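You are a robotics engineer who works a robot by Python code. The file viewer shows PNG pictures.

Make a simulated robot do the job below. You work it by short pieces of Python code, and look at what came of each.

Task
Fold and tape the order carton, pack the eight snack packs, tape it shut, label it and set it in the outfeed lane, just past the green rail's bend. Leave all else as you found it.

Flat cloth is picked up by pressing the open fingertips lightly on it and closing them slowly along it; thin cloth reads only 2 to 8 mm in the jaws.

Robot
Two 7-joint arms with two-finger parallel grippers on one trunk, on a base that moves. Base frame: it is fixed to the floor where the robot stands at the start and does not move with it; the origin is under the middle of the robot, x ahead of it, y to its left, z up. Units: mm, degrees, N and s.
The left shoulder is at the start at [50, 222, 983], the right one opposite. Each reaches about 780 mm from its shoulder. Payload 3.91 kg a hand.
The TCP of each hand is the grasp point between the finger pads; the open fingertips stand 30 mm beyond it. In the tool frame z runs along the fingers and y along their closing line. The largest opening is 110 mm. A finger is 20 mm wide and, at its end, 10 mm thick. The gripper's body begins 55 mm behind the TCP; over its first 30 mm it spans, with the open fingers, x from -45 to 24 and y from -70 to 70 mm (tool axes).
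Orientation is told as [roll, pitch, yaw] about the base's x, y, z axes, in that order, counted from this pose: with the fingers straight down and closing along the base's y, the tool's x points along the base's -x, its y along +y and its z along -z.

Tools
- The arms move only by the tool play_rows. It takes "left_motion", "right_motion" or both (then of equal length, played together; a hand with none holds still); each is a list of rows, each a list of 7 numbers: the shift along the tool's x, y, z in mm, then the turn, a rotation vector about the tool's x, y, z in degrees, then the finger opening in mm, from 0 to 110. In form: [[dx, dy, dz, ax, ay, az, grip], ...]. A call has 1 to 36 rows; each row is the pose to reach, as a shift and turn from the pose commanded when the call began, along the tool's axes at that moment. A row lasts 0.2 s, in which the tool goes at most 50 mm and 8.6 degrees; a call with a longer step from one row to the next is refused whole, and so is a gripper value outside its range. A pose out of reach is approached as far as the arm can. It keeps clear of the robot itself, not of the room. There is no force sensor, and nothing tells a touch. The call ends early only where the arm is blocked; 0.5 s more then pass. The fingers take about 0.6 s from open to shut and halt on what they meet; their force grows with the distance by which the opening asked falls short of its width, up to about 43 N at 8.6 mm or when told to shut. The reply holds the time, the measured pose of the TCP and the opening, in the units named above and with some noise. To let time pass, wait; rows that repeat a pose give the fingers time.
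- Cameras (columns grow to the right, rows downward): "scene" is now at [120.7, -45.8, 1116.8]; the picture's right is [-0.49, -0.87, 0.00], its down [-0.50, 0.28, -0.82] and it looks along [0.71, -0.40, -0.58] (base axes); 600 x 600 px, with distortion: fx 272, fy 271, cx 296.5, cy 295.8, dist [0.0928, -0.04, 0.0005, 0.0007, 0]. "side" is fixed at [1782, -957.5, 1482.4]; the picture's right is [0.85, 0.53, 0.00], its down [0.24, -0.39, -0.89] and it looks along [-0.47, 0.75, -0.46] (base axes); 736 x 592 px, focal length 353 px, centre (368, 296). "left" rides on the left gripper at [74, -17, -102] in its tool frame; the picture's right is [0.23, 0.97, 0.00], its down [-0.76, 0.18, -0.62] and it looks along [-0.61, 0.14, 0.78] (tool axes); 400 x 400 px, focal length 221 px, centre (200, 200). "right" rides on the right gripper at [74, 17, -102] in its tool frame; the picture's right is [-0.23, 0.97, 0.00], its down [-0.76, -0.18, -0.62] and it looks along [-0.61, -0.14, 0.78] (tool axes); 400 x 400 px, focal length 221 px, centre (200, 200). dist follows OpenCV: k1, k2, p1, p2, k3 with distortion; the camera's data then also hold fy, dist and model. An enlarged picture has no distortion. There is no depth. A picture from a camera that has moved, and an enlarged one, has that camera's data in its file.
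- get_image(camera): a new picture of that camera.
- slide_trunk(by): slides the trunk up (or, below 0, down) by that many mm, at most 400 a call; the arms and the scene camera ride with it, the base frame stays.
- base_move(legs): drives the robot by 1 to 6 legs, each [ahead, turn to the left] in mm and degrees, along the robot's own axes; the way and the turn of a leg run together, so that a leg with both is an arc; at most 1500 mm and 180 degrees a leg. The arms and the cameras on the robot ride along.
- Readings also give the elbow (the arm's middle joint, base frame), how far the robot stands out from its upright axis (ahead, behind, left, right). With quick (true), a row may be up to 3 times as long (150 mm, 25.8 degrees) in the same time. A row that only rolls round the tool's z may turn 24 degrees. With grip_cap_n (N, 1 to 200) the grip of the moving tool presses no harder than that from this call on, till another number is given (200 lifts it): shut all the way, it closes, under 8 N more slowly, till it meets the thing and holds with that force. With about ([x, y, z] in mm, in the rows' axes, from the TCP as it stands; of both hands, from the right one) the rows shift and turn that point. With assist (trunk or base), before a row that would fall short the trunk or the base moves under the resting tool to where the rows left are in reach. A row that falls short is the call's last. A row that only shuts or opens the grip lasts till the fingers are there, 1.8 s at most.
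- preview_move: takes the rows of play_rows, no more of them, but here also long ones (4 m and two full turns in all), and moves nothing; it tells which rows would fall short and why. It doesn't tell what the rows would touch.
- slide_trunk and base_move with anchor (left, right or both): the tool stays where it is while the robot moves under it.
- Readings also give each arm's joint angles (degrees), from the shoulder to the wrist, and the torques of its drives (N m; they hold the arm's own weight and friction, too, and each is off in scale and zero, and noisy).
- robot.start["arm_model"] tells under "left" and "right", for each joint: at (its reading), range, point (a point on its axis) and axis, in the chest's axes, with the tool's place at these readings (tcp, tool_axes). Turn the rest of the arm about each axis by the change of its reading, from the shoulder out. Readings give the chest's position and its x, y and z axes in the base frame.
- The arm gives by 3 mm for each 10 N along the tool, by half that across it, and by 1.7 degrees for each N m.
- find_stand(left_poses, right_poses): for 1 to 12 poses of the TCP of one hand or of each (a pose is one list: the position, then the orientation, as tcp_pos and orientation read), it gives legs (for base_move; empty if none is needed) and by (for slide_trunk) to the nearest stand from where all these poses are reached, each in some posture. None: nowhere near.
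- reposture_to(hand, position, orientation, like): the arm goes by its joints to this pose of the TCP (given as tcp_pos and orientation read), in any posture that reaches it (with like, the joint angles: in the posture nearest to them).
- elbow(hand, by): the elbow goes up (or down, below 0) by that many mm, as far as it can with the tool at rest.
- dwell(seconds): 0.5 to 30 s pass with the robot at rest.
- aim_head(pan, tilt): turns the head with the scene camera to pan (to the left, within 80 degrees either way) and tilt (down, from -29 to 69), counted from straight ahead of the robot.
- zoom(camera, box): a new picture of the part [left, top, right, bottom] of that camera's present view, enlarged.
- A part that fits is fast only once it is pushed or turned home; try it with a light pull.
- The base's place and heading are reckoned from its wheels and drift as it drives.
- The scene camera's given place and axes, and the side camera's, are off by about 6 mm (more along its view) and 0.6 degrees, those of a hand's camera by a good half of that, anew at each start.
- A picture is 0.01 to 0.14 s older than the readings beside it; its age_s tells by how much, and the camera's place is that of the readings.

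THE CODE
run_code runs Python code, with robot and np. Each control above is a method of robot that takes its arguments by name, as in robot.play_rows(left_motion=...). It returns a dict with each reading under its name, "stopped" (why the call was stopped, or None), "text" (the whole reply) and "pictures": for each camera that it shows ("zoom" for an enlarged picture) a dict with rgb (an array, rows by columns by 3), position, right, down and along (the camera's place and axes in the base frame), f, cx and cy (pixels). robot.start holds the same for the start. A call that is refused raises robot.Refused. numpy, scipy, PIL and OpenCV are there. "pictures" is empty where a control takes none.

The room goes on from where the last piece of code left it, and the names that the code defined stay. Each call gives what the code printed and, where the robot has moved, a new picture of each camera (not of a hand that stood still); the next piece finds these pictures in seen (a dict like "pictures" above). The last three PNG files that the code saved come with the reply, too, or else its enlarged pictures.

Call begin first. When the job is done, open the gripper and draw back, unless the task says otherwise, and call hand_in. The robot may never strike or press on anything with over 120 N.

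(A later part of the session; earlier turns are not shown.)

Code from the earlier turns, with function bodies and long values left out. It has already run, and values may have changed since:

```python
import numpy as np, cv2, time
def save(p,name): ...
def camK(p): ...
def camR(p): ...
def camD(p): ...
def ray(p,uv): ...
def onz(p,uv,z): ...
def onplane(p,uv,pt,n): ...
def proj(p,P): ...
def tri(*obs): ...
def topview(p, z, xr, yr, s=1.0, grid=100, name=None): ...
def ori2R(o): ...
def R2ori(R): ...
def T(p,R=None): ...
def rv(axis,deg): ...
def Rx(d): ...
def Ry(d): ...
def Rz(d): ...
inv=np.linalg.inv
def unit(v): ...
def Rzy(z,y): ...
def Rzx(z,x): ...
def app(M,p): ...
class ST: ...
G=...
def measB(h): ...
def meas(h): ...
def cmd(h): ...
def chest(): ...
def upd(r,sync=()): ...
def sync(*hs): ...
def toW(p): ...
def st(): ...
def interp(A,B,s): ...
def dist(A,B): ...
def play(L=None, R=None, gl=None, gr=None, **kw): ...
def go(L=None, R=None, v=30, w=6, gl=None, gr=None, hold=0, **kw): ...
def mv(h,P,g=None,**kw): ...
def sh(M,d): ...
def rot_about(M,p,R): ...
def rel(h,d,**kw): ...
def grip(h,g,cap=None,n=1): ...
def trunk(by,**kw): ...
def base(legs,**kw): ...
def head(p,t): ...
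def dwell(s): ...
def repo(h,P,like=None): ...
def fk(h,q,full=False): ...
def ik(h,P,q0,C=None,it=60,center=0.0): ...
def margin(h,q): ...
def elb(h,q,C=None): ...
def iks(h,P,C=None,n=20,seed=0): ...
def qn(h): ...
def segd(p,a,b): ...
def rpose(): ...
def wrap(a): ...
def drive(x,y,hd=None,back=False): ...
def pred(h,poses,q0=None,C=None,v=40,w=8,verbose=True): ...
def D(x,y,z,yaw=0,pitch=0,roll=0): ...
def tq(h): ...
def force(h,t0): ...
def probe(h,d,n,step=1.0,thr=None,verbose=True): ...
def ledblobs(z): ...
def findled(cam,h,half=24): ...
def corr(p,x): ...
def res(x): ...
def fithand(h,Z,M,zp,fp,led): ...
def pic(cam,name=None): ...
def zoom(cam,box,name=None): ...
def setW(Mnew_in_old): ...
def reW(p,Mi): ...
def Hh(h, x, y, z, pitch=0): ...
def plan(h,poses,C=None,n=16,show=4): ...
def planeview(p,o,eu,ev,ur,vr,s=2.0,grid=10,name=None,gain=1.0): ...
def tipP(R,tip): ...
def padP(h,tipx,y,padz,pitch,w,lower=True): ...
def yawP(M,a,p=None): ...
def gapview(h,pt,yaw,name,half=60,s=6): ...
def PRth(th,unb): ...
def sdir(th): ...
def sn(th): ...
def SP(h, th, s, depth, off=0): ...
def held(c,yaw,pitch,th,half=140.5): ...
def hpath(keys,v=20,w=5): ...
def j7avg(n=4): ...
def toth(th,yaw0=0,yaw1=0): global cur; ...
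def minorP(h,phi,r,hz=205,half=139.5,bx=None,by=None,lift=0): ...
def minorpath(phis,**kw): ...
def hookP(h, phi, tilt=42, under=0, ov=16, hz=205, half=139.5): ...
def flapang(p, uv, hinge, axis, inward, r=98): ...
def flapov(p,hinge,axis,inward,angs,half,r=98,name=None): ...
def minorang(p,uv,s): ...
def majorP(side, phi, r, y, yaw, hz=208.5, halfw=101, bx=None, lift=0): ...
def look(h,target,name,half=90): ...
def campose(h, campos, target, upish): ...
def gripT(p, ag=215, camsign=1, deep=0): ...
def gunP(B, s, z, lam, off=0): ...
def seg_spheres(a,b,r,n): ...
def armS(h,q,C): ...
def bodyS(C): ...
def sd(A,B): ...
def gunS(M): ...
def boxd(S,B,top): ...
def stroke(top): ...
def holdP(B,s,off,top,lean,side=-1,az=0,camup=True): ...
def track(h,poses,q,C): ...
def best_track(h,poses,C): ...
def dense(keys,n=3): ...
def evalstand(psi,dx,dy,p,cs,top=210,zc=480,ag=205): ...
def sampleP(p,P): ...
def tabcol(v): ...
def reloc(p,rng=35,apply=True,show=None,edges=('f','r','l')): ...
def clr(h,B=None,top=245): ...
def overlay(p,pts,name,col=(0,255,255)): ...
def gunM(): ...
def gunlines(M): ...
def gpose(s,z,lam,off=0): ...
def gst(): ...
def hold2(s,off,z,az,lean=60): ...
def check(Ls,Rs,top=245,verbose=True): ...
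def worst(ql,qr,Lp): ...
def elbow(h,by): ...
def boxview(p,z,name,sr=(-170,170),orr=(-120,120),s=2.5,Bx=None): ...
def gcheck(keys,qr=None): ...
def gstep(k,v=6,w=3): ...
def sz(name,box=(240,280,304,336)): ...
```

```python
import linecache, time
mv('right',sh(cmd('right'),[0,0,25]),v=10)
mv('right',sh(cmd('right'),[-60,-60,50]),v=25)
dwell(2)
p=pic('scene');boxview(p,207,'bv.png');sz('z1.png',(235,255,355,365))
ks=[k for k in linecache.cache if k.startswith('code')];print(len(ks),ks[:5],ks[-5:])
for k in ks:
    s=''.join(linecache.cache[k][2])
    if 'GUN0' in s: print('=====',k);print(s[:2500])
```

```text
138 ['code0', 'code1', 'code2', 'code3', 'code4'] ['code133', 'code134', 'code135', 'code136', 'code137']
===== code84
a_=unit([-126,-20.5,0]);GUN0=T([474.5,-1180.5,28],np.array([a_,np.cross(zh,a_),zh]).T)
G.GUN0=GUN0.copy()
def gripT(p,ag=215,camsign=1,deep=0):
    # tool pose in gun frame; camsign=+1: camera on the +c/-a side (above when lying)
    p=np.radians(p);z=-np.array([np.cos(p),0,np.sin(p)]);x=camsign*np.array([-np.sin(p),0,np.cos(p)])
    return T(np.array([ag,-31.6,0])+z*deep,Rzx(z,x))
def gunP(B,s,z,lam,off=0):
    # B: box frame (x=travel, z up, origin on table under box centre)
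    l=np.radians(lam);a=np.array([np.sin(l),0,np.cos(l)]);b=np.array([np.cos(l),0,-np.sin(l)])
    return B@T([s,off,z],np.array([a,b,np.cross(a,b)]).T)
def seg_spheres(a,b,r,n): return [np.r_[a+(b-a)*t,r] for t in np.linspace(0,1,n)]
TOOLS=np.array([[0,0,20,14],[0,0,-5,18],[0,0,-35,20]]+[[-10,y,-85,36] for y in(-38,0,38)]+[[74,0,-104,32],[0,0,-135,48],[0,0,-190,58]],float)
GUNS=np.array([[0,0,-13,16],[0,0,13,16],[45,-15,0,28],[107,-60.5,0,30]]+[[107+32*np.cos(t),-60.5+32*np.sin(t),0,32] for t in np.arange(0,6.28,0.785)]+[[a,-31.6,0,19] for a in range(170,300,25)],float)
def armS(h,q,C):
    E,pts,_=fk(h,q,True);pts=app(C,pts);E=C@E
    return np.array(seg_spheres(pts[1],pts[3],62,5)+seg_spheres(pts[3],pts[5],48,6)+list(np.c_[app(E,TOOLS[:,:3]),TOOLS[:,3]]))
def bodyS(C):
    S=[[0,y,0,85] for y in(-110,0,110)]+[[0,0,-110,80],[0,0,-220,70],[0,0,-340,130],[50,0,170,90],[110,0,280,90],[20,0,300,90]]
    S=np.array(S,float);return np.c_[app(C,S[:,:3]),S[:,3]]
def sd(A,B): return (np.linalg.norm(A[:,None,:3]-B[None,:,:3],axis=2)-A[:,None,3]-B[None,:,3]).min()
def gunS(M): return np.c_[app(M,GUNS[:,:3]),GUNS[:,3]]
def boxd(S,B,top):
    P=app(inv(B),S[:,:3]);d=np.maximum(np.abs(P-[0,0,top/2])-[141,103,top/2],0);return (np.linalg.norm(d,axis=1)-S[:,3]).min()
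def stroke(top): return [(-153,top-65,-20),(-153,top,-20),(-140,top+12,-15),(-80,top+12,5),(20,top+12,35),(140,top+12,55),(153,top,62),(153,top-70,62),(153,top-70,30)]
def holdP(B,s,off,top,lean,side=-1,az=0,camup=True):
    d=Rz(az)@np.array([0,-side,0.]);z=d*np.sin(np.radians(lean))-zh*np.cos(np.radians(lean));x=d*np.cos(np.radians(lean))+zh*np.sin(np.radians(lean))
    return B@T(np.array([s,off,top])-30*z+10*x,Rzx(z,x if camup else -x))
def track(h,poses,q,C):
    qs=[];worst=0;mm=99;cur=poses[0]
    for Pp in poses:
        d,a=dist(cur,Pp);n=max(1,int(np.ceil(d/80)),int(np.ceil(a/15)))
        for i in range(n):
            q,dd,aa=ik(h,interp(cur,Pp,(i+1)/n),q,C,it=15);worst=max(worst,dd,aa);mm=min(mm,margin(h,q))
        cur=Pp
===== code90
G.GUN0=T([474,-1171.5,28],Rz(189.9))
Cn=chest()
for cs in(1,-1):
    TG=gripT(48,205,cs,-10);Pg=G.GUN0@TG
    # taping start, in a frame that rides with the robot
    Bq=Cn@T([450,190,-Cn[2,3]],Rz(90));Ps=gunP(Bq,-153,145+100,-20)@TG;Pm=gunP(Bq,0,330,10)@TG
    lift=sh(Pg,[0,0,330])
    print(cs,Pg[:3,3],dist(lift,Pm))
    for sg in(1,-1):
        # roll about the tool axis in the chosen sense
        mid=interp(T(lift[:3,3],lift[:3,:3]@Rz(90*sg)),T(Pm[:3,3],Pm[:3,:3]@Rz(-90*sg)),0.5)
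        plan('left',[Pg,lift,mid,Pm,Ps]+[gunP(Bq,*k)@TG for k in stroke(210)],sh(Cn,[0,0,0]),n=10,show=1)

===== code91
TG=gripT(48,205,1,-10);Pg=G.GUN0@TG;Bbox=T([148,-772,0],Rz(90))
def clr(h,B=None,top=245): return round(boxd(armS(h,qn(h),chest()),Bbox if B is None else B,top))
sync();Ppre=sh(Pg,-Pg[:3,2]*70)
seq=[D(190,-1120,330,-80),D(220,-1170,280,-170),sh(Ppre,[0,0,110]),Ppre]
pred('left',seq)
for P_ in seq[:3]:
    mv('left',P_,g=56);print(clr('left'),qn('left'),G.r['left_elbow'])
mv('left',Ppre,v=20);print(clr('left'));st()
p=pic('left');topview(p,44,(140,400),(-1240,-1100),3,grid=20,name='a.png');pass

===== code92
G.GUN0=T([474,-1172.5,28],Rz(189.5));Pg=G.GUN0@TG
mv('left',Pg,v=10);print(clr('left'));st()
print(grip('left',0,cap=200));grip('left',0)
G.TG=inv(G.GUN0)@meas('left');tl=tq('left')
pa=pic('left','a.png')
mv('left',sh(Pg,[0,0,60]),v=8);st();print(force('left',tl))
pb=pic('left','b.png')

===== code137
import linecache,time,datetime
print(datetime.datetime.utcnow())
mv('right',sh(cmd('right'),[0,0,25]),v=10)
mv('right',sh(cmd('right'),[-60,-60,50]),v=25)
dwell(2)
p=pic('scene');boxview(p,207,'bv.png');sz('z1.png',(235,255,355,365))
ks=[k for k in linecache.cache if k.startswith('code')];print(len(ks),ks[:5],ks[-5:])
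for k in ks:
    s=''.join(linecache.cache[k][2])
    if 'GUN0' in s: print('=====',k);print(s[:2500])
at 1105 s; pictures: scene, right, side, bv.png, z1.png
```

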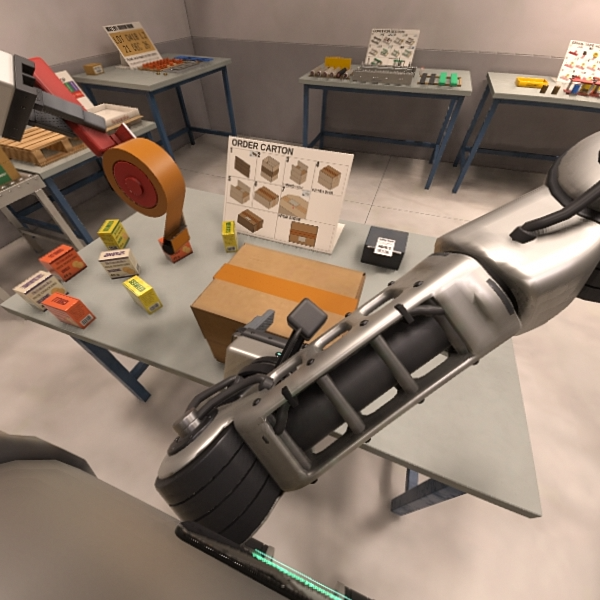

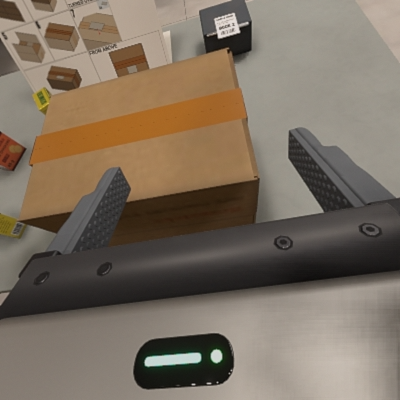

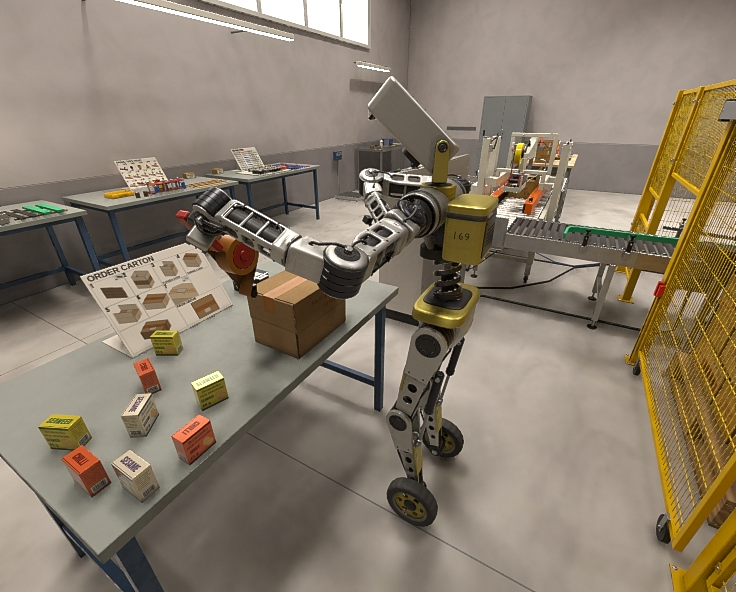

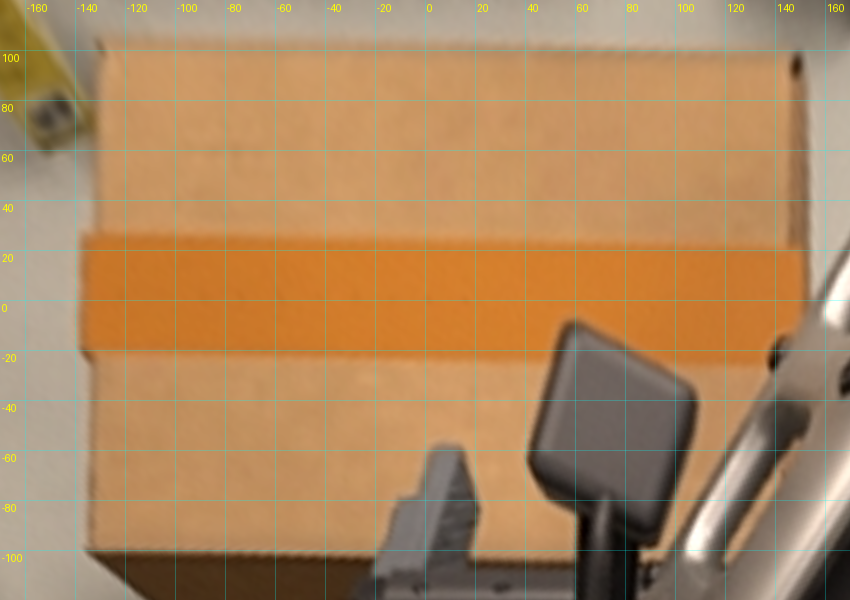

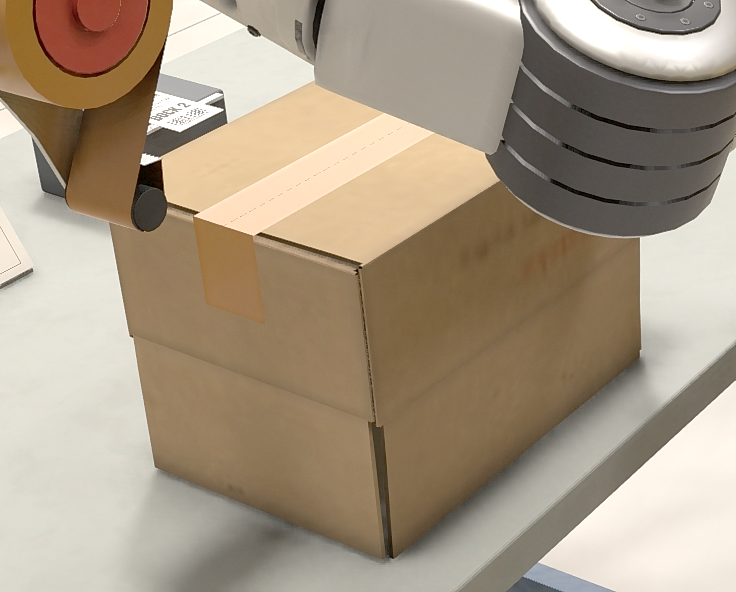

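```python
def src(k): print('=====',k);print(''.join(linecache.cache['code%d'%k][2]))
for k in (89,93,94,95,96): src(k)
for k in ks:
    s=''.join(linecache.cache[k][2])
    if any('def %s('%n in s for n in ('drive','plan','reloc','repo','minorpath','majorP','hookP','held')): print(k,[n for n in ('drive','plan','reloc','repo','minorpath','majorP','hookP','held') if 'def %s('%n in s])
```

```text
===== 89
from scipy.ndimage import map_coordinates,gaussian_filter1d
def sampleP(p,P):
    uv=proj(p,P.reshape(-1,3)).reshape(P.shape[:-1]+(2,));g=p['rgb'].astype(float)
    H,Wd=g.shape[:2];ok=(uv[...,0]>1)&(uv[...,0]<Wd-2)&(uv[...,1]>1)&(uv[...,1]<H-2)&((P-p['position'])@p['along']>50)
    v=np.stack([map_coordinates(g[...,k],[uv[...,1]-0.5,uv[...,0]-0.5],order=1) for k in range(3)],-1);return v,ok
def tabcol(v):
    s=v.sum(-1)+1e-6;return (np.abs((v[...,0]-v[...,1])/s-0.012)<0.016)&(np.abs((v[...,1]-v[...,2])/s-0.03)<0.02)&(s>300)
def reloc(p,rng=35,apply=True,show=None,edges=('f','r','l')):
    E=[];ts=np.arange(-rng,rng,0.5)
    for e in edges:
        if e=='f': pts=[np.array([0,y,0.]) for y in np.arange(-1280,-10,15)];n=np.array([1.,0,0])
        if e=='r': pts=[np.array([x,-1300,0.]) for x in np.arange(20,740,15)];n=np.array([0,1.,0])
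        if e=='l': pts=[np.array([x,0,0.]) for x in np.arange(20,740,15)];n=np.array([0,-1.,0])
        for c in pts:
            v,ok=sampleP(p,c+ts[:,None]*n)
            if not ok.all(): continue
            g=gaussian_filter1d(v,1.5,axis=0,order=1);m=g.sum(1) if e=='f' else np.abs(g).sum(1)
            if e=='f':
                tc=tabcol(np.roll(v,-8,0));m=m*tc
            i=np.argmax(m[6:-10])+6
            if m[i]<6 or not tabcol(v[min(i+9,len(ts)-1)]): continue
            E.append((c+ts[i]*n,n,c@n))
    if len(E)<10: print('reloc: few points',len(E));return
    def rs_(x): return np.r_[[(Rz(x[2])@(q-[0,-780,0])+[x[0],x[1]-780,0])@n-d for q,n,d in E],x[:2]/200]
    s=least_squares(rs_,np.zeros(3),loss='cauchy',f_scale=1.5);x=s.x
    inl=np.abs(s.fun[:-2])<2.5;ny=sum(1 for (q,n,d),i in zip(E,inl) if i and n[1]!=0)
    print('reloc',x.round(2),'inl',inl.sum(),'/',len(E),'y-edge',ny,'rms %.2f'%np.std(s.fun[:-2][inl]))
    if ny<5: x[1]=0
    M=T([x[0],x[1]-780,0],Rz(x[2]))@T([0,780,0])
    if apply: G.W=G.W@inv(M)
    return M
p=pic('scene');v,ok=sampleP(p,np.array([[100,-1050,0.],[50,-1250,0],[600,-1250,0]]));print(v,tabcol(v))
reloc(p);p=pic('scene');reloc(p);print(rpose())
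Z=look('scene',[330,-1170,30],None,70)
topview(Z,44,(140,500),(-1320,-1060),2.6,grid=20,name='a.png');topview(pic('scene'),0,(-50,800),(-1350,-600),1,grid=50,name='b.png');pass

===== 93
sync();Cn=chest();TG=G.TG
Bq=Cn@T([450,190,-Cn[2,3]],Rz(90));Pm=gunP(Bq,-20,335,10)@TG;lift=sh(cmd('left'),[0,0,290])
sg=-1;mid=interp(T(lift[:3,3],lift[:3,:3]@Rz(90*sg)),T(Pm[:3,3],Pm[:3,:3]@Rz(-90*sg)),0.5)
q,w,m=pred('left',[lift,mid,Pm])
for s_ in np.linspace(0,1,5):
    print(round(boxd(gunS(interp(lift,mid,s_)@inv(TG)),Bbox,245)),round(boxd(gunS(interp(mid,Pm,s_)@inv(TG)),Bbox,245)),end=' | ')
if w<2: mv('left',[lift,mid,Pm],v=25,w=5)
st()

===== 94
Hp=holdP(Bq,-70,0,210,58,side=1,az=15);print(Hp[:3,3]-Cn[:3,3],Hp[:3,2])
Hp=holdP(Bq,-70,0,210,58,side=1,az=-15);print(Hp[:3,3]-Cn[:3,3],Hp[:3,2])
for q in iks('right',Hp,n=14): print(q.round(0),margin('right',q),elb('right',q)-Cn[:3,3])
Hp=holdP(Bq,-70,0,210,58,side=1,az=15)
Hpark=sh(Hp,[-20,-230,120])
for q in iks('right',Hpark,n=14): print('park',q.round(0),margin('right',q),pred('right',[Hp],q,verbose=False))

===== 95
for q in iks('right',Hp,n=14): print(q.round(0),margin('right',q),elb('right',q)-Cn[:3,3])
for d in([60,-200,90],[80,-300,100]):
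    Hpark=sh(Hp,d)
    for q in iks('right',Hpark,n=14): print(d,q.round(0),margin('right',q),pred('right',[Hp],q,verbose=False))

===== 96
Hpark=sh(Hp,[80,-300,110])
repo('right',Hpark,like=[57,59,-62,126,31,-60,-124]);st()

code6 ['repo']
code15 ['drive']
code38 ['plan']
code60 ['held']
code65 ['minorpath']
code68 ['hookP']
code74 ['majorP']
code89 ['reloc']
at 1105 s; pictures: none, as the robot has not moved
```

```python
am=robot.start['arm_model']['left'];print({k:(v if k!='joint' else 0) for k,v in am.items()} if isinstance(am,dict) else am)
def flipP(Bx,zc,ang,half=141.5,off=0):
    # both hands press the end walls with open fingertips; ang=0: camera down, 180: camera up
    R=Rx(ang)
    L=Bx@T([half+30,off,zc],R@Rzx([-1,0,0],[0,0,-1]));Rr=Bx@T([-half-30,off,zc],R@Rzx([1,0,0],[0,0,-1]));return L,Rr
Bn=T([151.5,-785,0],Rz(89.7))
for cx in(-280,):
  for cz in (420,):
    C=T([cx,-785,cz])
    for sg in(1,-1):
        seq=[flipP(Bn,125,0,180),flipP(Bn,125,0),flipP(Bn,200,0)]+[flipP(Bn,200,sg*a) for a in(60,120,180)]+[flipP(Bn,84,180),flipP(Bn,84,180,180)]
        print(cx,cz,sg)
        plan('left',[s[0] for s in seq],C,n=14,show=3)
```

```text
{'at': [98.69, 17.62, -82.48, 74.66, -84.55, 101.93, -121.84], 'range': [[-66.0, 170.0], [-23.0, 147.0], [-147.0, 147.0], [2.0, 144.0], [-164.0, 164.0], [-115.0, 115.0], [-172.0, 172.0]], 'point': [[50.0, 157.8, 0.0], [50.0, 222.2, 0.0], [134.1, 249.3, 12.9], [335.9, 293.4, 46.3], [400.2, 227.6, 67.2], [501.3, 64.9, 107.7], [501.3, 64.9, 52.7]], 'axis': [[0.0, -1.0, 0.0], [-0.1511, 0.0, 0.9885], [-0.9422, -0.3027, -0.144], [0.1889, -0.1248, -0.974], [-0.5162, 0.8312, -0.2066], [0.8496, 0.5275, -0.0003], [0.0003, 0.0001, 1.0]], 'slides': [False, False, False, False, False, False, False], 'tcp': [501.2, 64.8, -82.3], 'tool_axes':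 [[-1.0, 0.0001, 0.0003], [0.0001, 1.0, -0.0001], [-0.0003, -0.0001, -1.0]]}
-280 420 1
left start [ 19.  32. -14.  65. 125. -93. -99.] elb [-127. -408.  186.] end [ 25.  35. -30.  54. 134. -91.  69.] err 0 margin 22
left start [  71.   49. -124.   65. -158.  -80. -140.] elb [ -36. -351.  340.] end [  63.   43. -122.   54. -157.  -84.   38.] err 0 margin 6
left start [ 53.  52. -90.  65.   0.  77.  52.] elb [ -72. -340.  299.] end [  77.   35. -147.   61.   50.   88.  172.] err 93 margin 0
-280 420 -1
left start [ 53.  52. -90.  65.   0.  77.  52.] elb [ -72. -340.  299.] end [  33.   42.  -54.   54.  -26.   85. -119.] err 0 margin 30
left start [ 19.  32. -14.  65. 125. -93. -99.] elb [-127. -408.  186.] end [  18.    9.   23.   67.   90. -113. -172.] err 101 margin 0
left start [  71.   49. -124.   65. -158.  -80. -140.] elb [ -36. -351.  340.] end [  48.    2. -147.    2. -164. -112. -172.] err 184 margin 0
at 1105 s; pictures: none, as the robot has not moved
```

```python
def flipP(Bx,zc,ang,half=141.5,tilt=0,off=0):
    # open fingertips on the end walls; ang=0: camera down, 180: camera up; tilt>0 raises the wrists (only for ang 0/180)
    out=[]
    for s in(1,-1):
        R=Ry(-s*tilt)@Rx(ang)@Rzx([-s,0,0],[0,0,-1])
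        tip=np.array([s*(half+10*np.sin(np.radians(abs(tilt)))),off,zc])
        out.append(Bx@T(tip-30*R[:,2],R))
    return out
L,R=flipP(Bn,125,0,tilt=15);print(L[:3,2],L[:3,3],R[:3,2],R[:3,3])
C=T([-280,-785,420])
for sg in(1,-1):
    seq=[flipP(Bn,280,0,200,15),flipP(Bn,125,0,180,15),flipP(Bn,125,0,tilt=15),flipP(Bn,210,0)]+[flipP(Bn,210,sg*a) for a in(60,120,180)]+[flipP(Bn,84,180,tilt=15),flipP(Bn,84,180,180,15)]
    print(sg)
    for i,h in enumerate(('left','right')): plan(h,[s[i] for s in seq],C,n=14,show=2)
```

```text
[-0.01 -0.97 -0.26] [ 152.41 -611.94  132.76] [ 0.01  0.97 -0.26] [ 150.59 -958.06  132.76]
1
left start [ 27.  45.  -7.  91. 122. -90. -67.] elb [-118. -353.  240.] end [ 26.  45. -37.  69. 130. -78.  77.] err 0 margin 25
left start [ 83.  71. -96.  91. -14.  67.  82.] elb [-115. -288.  403.] end [  91.   41. -147.   77.   43.   69.  172.] err 99 margin 0
right start [ 25.  45.  -6.  93. 121. -89. -66.] elb [ -121. -1217.   238.] end [ 24.  45. -36.  70. 130. -77.  78.] err 0 margin 26
right start [ 83.  72. -96.  93. -14.  66.  82.] elb [ -119. -1284.   404.] end [  92.   41. -147.   78.   43.   68.  172.] err 98 margin 0
-1
left start [ 83.  71. -96.  91. -14.  67.  82.] elb [-115. -288.  403.] end [  39.   52.  -63.   69.  -31.   70. -112.] err 0 margin 45
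left start [ 27.  45.  -7.  91. 122. -90. -67.] elb [-118. -353.  240.] end [  13.   16.   12.   78.   88. -105. -172.] err 100 margin 0
right start [ 83.  72. -96.  93. -14.  66.  82.] elb [ -119. -1284.   404.] end [  38.   53.  -63.   70.  -31.   69. -112.] err 0 margin 46
right start [ 25.  45.  -6.  93. 121. -89. -66.] elb [ -121. -1217.   238.] end [  11.   19.    8.   79.   93. -101. -172.] err 137 margin 0
at 1105 s; pictures: none, as the robot has not moved
```

```python
sync()
P1=sh(cmd('right'),[50,-230,70])
pred('right',[P1]);mv('right',P1,v=30)
Cn=chest();Brel=T([Cn[0,3]+400,Cn[1,3],0],Rz(90))
Pr=flipP(Brel,370,0,230,15)[1]
for q in iks('right',Pr,n=12): print(q.round(0),margin('right',q))
repo('right',Pr,like=[35,45,-6,93,121,-89,-66])
Bq=T([Cn[0,3]+450,Cn[1,3]+190,0],Rz(90));Pm=gunP(Bq,-20,335,10)@G.TG
seq=[gunP(Bq,120,335,28)@G.TG,Pm]
q,w,m=pred('left',seq)
if w<2: mv('left',seq,v=25,w=5)
st()
```

```text
right [  65.   47.  -75.  144.   16. -111.  -95.] err 71.0 minmargin 0 elb [  -53. -1391.   391.]
['right hand out of reach, approached as far as the arm can: row 5 (row 5: joint 4 at its end (1 is at the shoulder); short by 6.0 mm and 0.0 degrees)', "right joints allow a turn about the tool's z of: [210.0, -120.0]"]
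[ 87.  80. -96.  97. -15.  71.  86.] 43.98595394855941
[-40. 113.  16.  97.   9.  70.  66.] 25.567192938499808
[ 21.  51.   2.  97. 128. -92. -63.] 23.109524807779337
[ -37.  131.   -4.   97. -150.  -76. -133.] 14.22511295296016
[ 129.   13.  147.   97. -115. -106. -159.] 0.04194745384762655
left [133.  87. -99. 108. 103. -68.  36.] err 0.0 minmargin 36 elb [-230. -445.  495.]
left [135.  54. -99. 121.  85. -75.  74.] err 0.0 minmargin 23 elb [-119. -513.  610.]
left pos [ 140.9 -788.3  549.2] z [ 0.74 -0.12 -0.66] y [ 0.    0.98 -0.17] w 22.0 err [-1.1  0.8 -0.3] aerr [-0.   0.1 -0.3] q [134.  54. -97. 121.  85. -76.  74.]
right pos [   96.7 -1224.9   377.4] z [ 0.    0.97 -0.26] y [-1. -0. -0.] w 109.9 err [-0.1  1.1 -0.2] aerr [-0.2  0.   0.2] q [ 32.  73. -29.  97. 150. -76. -81.]
chest [-303.4 -964.   476.6] hd 0.3 t 1114.4
at 1114 s; pictures: scene, right, left, side
```

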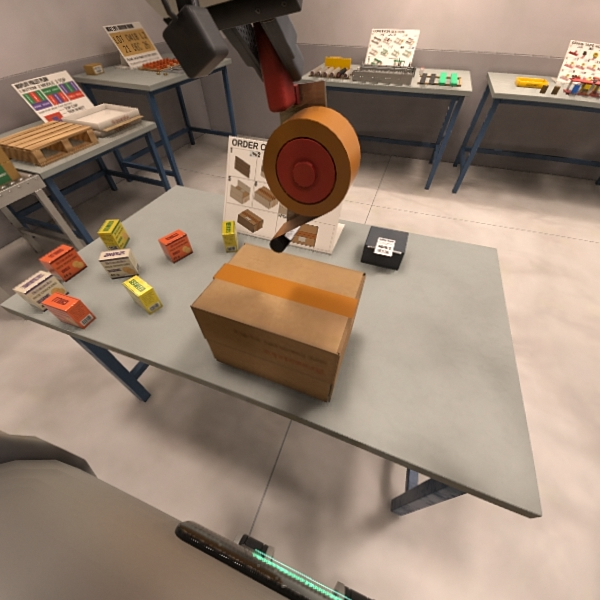

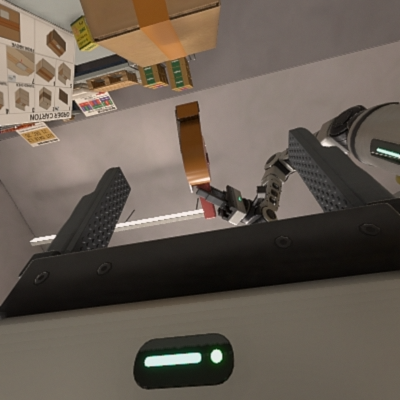

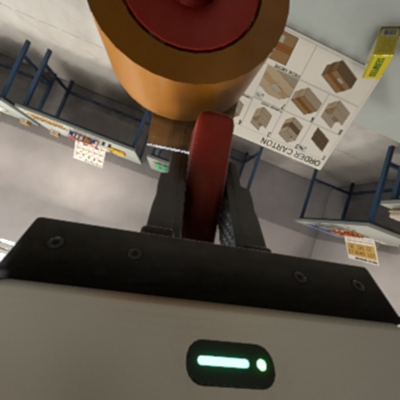

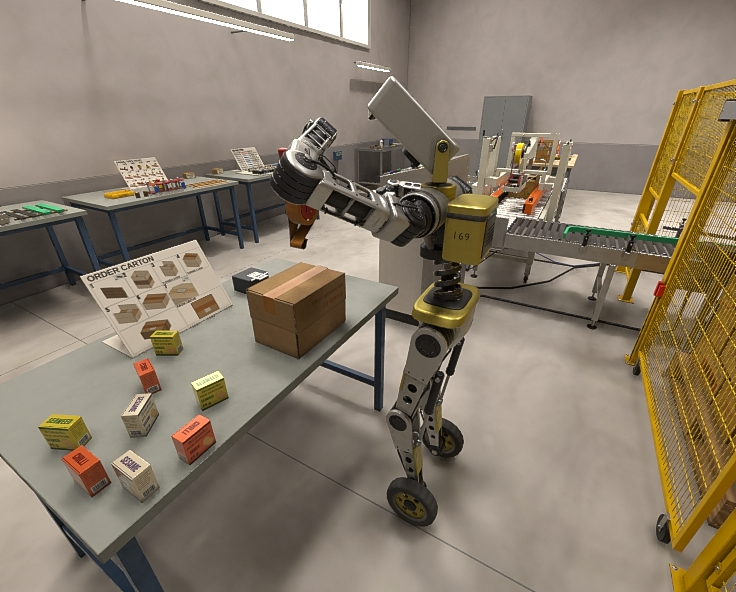

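```python
base([[-140,0]]);drive(-440,-1262,0)
x,y,hd=rpose();base([[-250-x,0]]);head(10,52)
reloc(pic('scene'));reloc(pic('scene'));print(rpose());st();sync()
TG=G.TG;Cn=chest()
Pg=G.GUN0@gripT(48,205,1,-10);print(Pg[:3,3]);Pg2=G.GUN0@T([0,0,2.5])@G.TG;print(Pg2[:3,3],(G.GUN0@T([0,0,-2.5])@G.TG)[:3,3],dist(Pg,Pg2))
lift=sh(Pg,[0,0,350]);Pm=cmd('left')
mid=interp(T(lift[:3,3],lift[:3,:3]@Rz(-90)),T(Pm[:3,3],Pm[:3,:3]@Rz(90)),0.5)
q,w,m=pred('left',[mid,lift,Pg])
qr=qn('right');ql=qn('left')
for P_ in [interp(Pm,mid,.5),mid,interp(mid,lift,.5),lift,sh(Pg,[0,0,150]),Pg]:
    ql,w,m=pred('left',[P_],ql,verbose=False);print(worst(ql,qr,P_)[:3],round(boxd(gunS(P_@inv(TG)),Bn,210)),round(boxd(armS('left',ql,chest()),Bn,210)))
```

```text
robot [ -439.1 -1267.3    -0.5] [474.0, 293.0, 512.0, 567.0]
reloc [-2.71 -2.73 -0.37] inl 61 / 61 y-edge 25 rms 0.57
reloc [-0.05 -0.03  0.01] inl 53 / 55 y-edge 18 rms 0.45
(np.float64(-255.08241479482444), np.float64(-1255.8889780107756), np.float64(-1.0480170311998445))
left pos [  193.3 -1097.9   550. ] z [ 0.74 -0.13 -0.66] y [ 0.02  0.98 -0.17] w 22.0 err [0.2 0.1 0.2] aerr [ 0.1 -0.2  0.2] q [134.  54. -97. 121.  85. -76.  74.]
right pos [  139.3 -1533.3   378.1] z [ 0.02  0.97 -0.26] y [-1.    0.02 -0.  ] w 109.9 err [0.1 0.  0.2] aerr [-0.  -0.  -0.1] q [ 32.  73. -29.  97. 149. -76. -81.]
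chest [ -253.9 -1263.2   475.4] hd -0.8 t 1128.7
[  260.   -1176.27    35.43]
[  259.47 -1175.28    35.5 ] [  259.47 -1175.28    30.5 ] (np.float64(1.1223982803962365), np.float64(0.1355750741833713))
left [ 128.   41. -107.  119.   75.  -74.   -2.] err 0.0 minmargin 23 elb [  -7. -864.  617.]
left [ 120.   25. -115.  109.   69.  -73.  -82.] err 0.0 minmargin 23 elb [  44. -936.  608.]
left [  69.   15. -122.   80.   22.  -61.  -63.] err 0.0 minmargin 23 elb [  69. -985.  361.]
(320, 'up', 'up') 126 308
(313, 'gun', 'tip') 165 306
(279, 'gun', 'tip') 181 291
(253, 'body+', 'tip') 231 282
(247, 'wrist', 'tip') 168 189
(299, 'wrist', 'tip') 168 100
at 1129 s; pictures: scene, right, left, side
```

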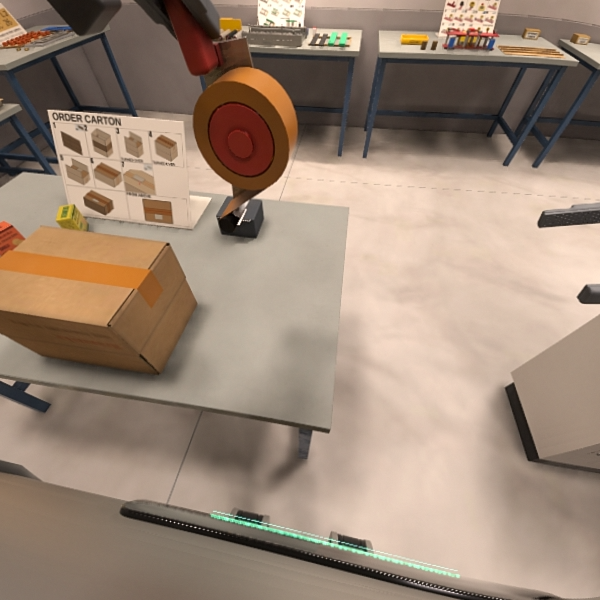

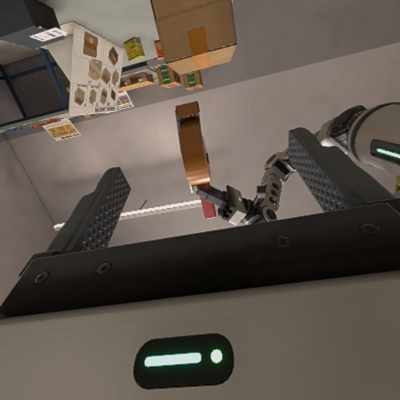

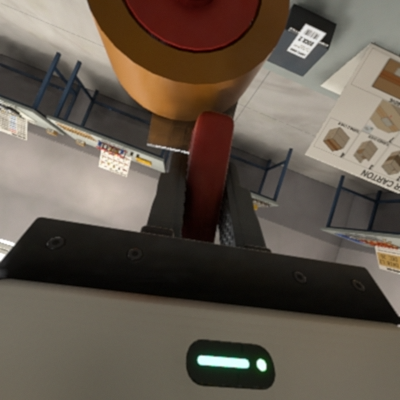

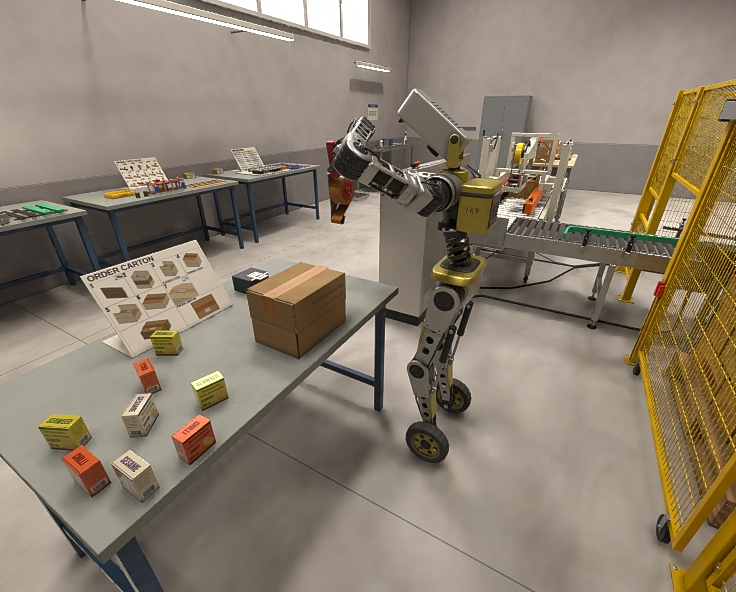

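```python
mv('left',[mid,lift],v=25,w=5)
mv('left',sh(Pg2,[0,0,60]),v=25)
mv('left',sh(Pg2,[0,0,14]),v=8)
st()
Z=look('scene',[380,-1170,30],None,80);overlay(Z,gunlines(gunM()),'a.png')
print((gunM()).round(2))
```

```text
left pos [  256.  -1174.1    50.1] z [ 0.66  0.1  -0.75] y [ 0.16 -0.99  0.  ] w 22.0 err [-3.5  1.2  0.6] aerr [-0.1  0.1 -0.3] q [  72.   16. -124.   83.   24.  -61.  -62.]
right pos [  139.3 -1533.3   378.2] z [ 0.02  0.97 -0.26] y [-1.    0.02 -0.  ] w 109.9 err [0.  0.  0.1] aerr [-0.   0.   0.2] q [ 32.  73. -29.  97. 149. -76. -81.]
chest [ -255.  -1262.7   476.7] hd -0.8 t 1141.2
[[   -0.99     0.16     0.     470.52]
 [   -0.16    -0.99     0.   -1172.51]
 [    0.       0.       1.      44.77]
 [    0.       0.       0.       1.  ]]
at 1141 s; pictures: scene, left, side, a.png
```

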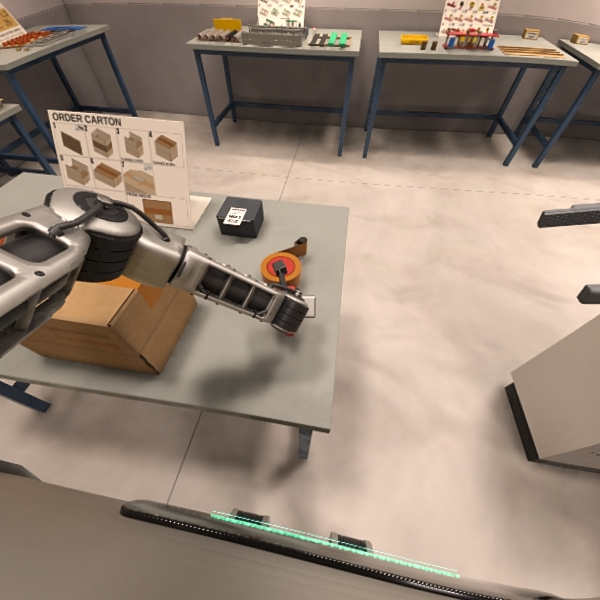

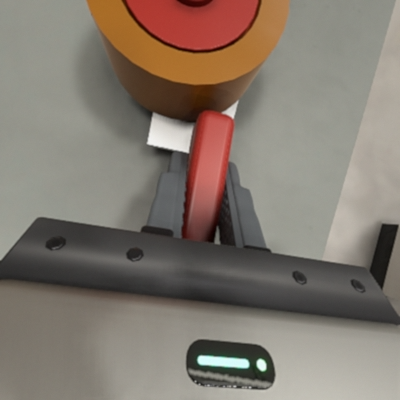

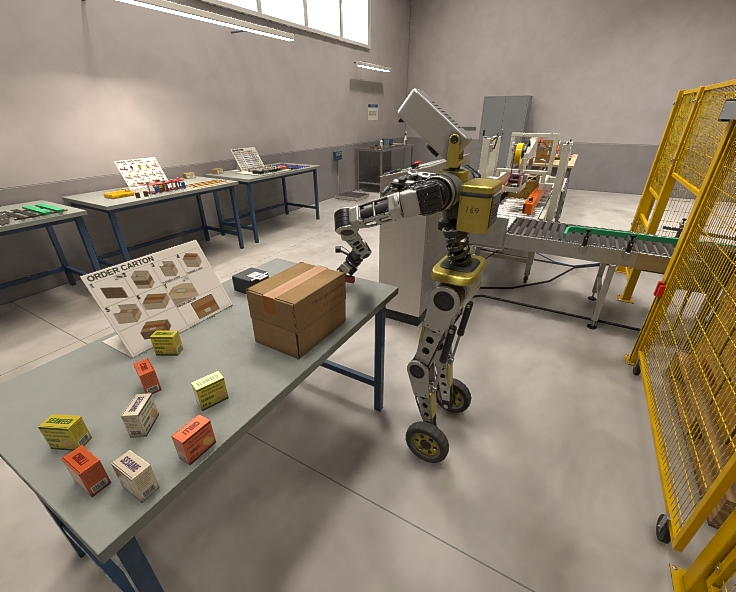

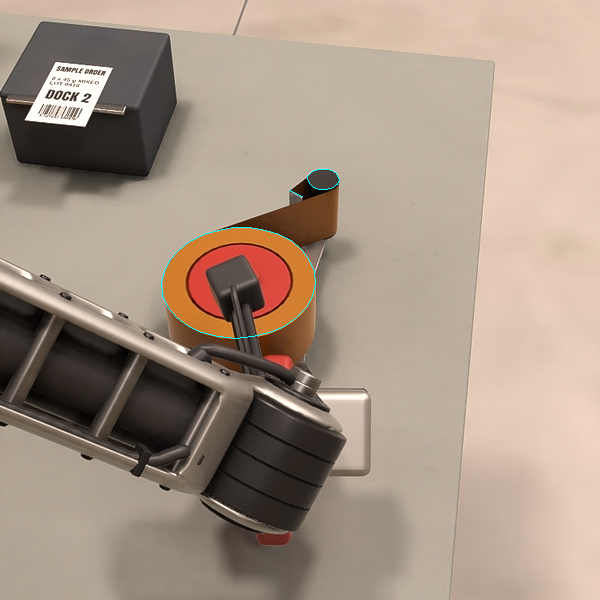

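```python
mv('left',sh(Pg2,[3,-1,4]),v=5);t0=tq('left')
for dz in (2,0.5,-1,-2):
    mv('left',sh(Pg2,[3,-1,dz]),v=3);F=force('left',t0);print(dz,meas('left')[:3,3].round(1),F.round(1))
    if F[2]<-3.5: break
G.Pgun_rel=meas('left').copy();print(gunM().round(2))
grip('left',30);grip('left',56)
mv('left',sh(cmd('left'),-cmd('left')[:3,2]*70),v=12)
pic('left','b.png')
mv('left',sh(cmd('left'),[0,0,200]),v=30)
Z=look('scene',[380,-1170,30],None,80);overlay(Z,gunlines(G.GUN0@T([0,0,2.5])),'a.png');st()
```

```text
2 [  260.  -1174.4    37.2] [ 0.8 -1.2 -1.8]
0.5 [  260.  -1174.9    36.5] [-1.5 -0.2  2.6]
-1 [  259.3 -1174.9    34.3] [-0.5 -1.2  0.3]
-2 [  259.3 -1174.9    34.3] [ 2.1 -1.3 -3. ]
[[   -0.99     0.16     0.     473.83]
 [   -0.16    -0.99     0.   -1173.13]
 [    0.       0.       1.      28.93]
 [    0.       0.       0.       1.  ]]
left pos [  213.5 -1182.3   286. ] z [ 0.66  0.11 -0.75] y [ 0.16 -0.99  0.  ] w 55.9 err [-2.9  1.6  0.4] aerr [-0.   0.1 -0.2] q [  99.   27. -109.  118.   49.  -84.  -72.]
right pos [  139.1 -1533.4   378.1] z [ 0.02  0.97 -0.26] y [-1.    0.02 -0.  ] w 109.9 err [-0.2 -0.1  0. ] aerr [-0.   0.   0.2] q [ 32.  73. -29.  97. 149. -77. -80.]
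chest [ -255.1 -1263.2   472.3] hd -0.8 t 1150.0
at 1150 s; pictures: scene, left, side, b.png, a.png
```

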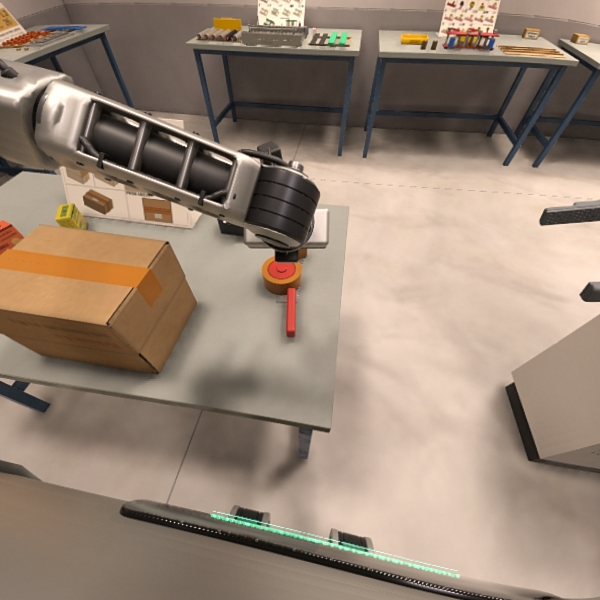

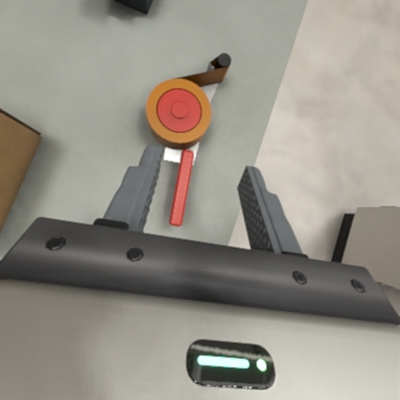

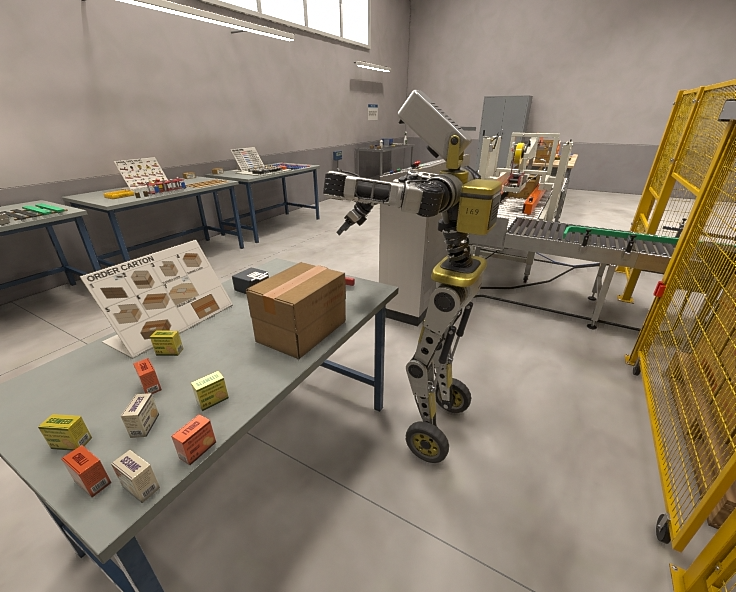

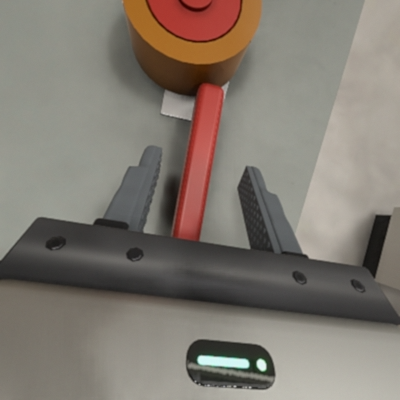

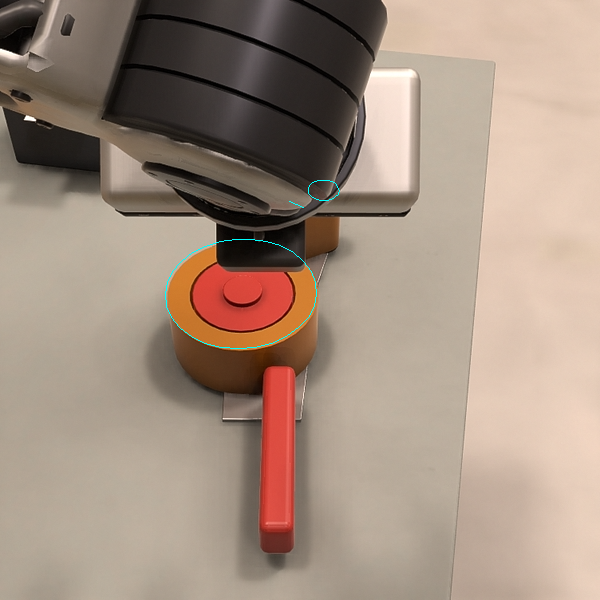

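```python
sync();Cn=chest()
P1=sh(cmd('left'),[0,120,120]);q,w,m=pred('left',[P1]);assert w<2;mv('left',P1,v=30)
Crel=T([Cn[0,3],Cn[1,3],0],Cn[:3,:3]);Brel=Crel@T([400,0,0],Rz(90))
Pl=flipP(Brel,370,0,230,15)[0]
repo('left',Pl,like=[32,60,-15,97,135,-85,-70]);grip('left',110)
base([[-190,0]]);drive(-440,-785,0)
x,y,hd=rpose();base([[-280-x,0]]);head(0,50)
reloc(pic('scene'));reloc(pic('scene'));print(rpose());st();sync()
boxview(pic('scene'),207,'bv.png',Bx=Bn);
```

```text
left [ 117.   53. -104.  126.   66.  -81.  -95.] err 0.0 minmargin 18 elb [ -25. -817.  556.]
robot [-436.  -782.2   -0. ] [470.0, 293.0, 566.0, 567.0]
reloc [-8.37 -2.16 -0.48] inl 63 / 68 y-edge 8 rms 0.46
reloc [ 0.05 -0.29  0.  ] inl 67 / 71 y-edge 9 rms 0.47
(np.float64(-288.04680642566314), np.float64(-783.2733258932777), np.float64(-0.9289387464320465))
left pos [ 115.8 -524.2  376.8] z [-0.01 -0.97 -0.26] y [ 1.   -0.01 -0.  ] w 110.0 err [-2.9 -0.8  1. ] aerr [ 0.1 -0.3  0.3] q [ 32.  72. -28.  97. 148. -78. -79.]
right pos [  108.7 -1048.3   377.9] z [ 0.01  0.97 -0.26] y [-1.    0.01 -0.  ] w 109.9 err [-2.8  1.3  1.9] aerr [-0.  -0.2  0.1] q [ 32.  73. -29.  97. 149. -76. -80.]
chest [-287.4 -781.4  474.3] hd -0.5 t 1170.4
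at 1170 s; pictures: scene, right, left, side, bv.png
```

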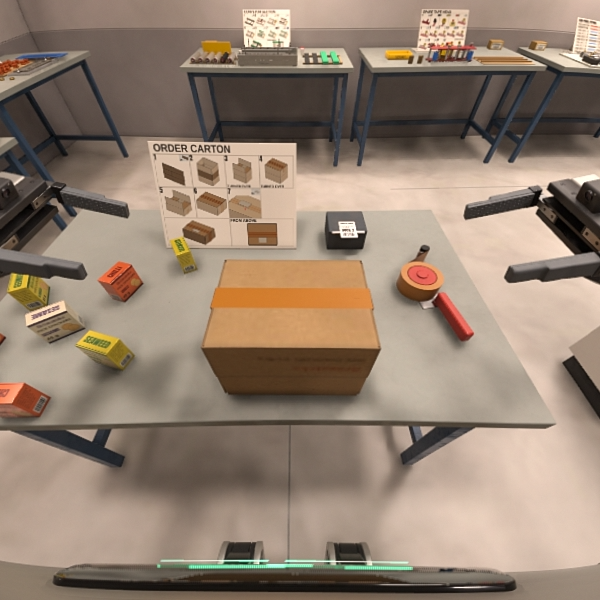

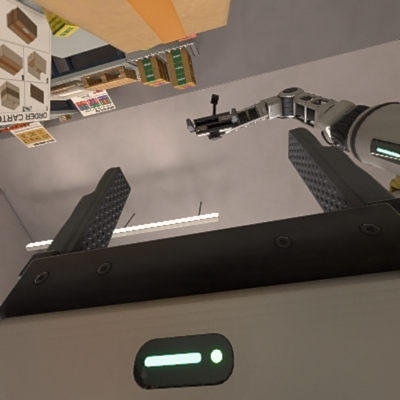

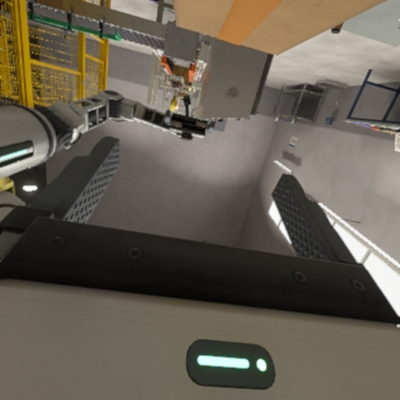

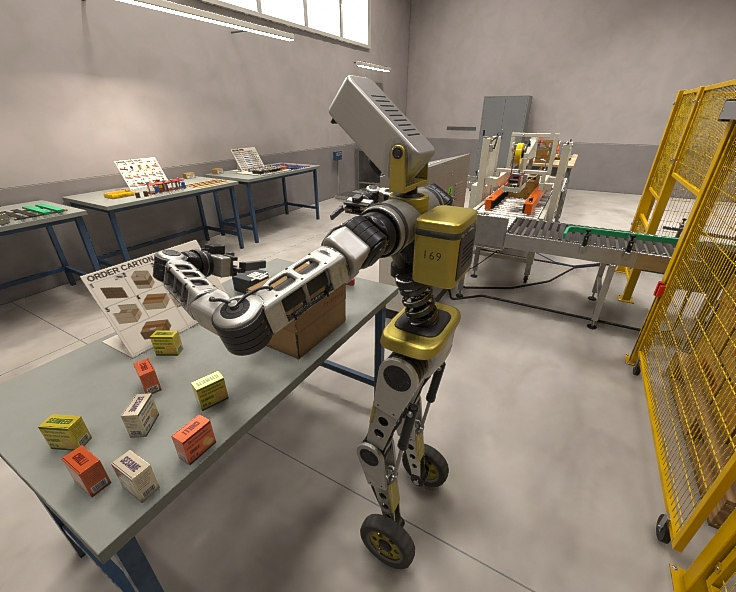

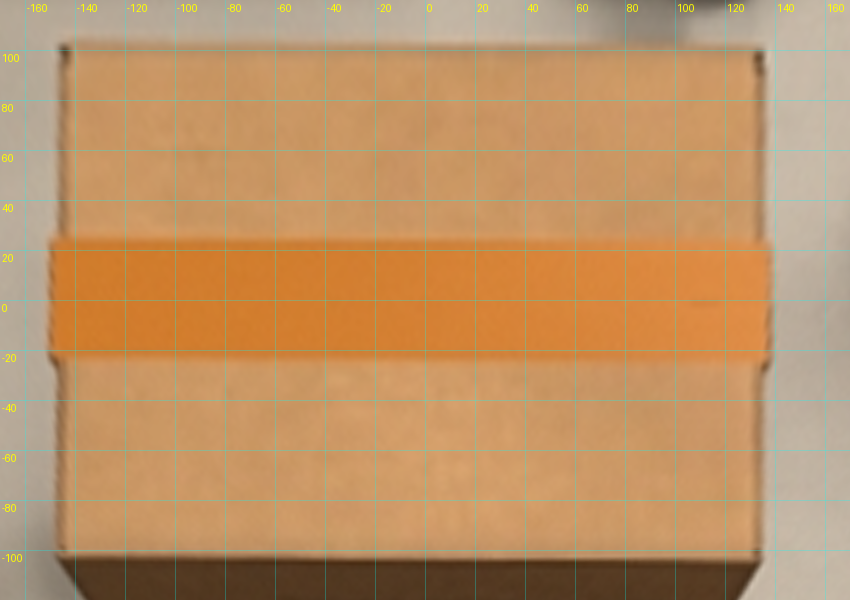

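```python
Bn=T([151.5,-779,0],Rz(89.3))
trunk(-50);sync()
seq=[flipP(Bn,260,0,190,15),flipP(Bn,128,0,175,15),flipP(Bn,128,0,148,15)]
rest=[flipP(Bn,210,0)]+[flipP(Bn,210,a) for a in(60,120,180)]+[flipP(Bn,82,180,tilt=15),flipP(Bn,82,180,175,15)]
ok=True
for i,h in enumerate(('left','right')):
    q,w,m=pred(h,[s[i] for s in seq+rest]);ok&=w<2
if ok:
    go(L=[s[0] for s in seq[:2]],R=[s[1] for s in seq[:2]],v=22);go(L=seq[2][0],R=seq[2][1],v=8)
st()
```

```text
left [ 44.  64. -49.  89. 147. -72. -87.] err 0.0 minmargin 17 elb [-122. -299.  331.]
left [  38.   54.  -58.   75.  146.  -70. -105.] err 0.0 minmargin 17 elb [-108. -329.  284.]
left [  39.   53.  -60.   78.  146.  -66. -103.] err 0.0 minmargin 17 elb [-103. -333.  282.]
left [ 29.  49. -38.  82. 147. -73. -97.] err 0.0 minmargin 17 elb [-120. -344.  252.]
left [ 29.  49. -39.  82. 148. -72. -37.] err 0.0 minmargin 16 elb [-119. -343.  255.]
left [ 30.  50. -40.  82. 149. -72.  22.] err 0.0 minmargin 15 elb [-119. -342.  257.]
left [ 30.  50. -41.  82. 149. -72.  82.] err 0.0 minmargin 15 elb [-118. -340.  259.]
left [ 40.  49. -66.  70. 149. -66.  69.] err 0.0 minmargin 15 elb [ -92. -349.  268.]
left [ 39.  50. -63.  66. 149. -72.  67.] err 0.0 minmargin 15 elb [ -97. -344.  271.]
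right [ 47.  65. -53.  91. 148. -69. -87.] err 0.0 minmargin 15 elb [ -129. -1267.   336.]
right [  40.   55.  -61.   77.  148.  -67. -105.] err 0.0 minmargin 15 elb [ -114. -1238.   287.]
right [  41.   53.  -63.   80.  147.  -63. -104.] err 0.0 minmargin 15 elb [ -108. -1233.   286.]
right [ 30.  49. -41.  84. 149. -69. -97.] err 0.0 minmargin 15 elb [ -126. -1222.   255.]
right [ 30.  50. -42.  84. 149. -69. -38.] err 0.0 minmargin 15 elb [ -125. -1223.   257.]
right [ 31.  50. -43.  84. 150. -69.  22.] err 0.0 minmargin 14 elb [ -125. -1224.   259.]
right [ 31.  50. -44.  84. 150. -69.  81.] err 0.0 minmargin 14 elb [ -124. -1225.   260.]
right [ 41.  49. -68.  72. 150. -63.  69.] err 0.0 minmargin 14 elb [  -98. -1216.   269.]
right [ 40.  50. -65.  68. 150. -69.  68.] err 0.0 minmargin 14 elb [ -104. -1222.   272.]
left pos [ 153.4 -599.3  136.2] z [-0.01 -0.97 -0.26] y [ 1.   -0.01 -0.  ] w 110.0 err [-0.2  0.2  0.4] aerr [-0.1  0.2 -0. ] q [ 28.  47. -40.  78. 132. -72. -96.]
right pos [ 150.1 -959.8  135.6] z [ 0.01  0.97 -0.26] y [-1.    0.01 -0.  ] w 109.9 err [ 0.8 -1.2 -0.2] aerr [ 0.1 -0.1 -0.1] q [ 29.  47. -42.  80. 132. -69. -95.]
chest [-286.3 -781.2  424.1] hd -0.5 t 1176.1
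at 1176 s; pictures: scene, right, left, side
```

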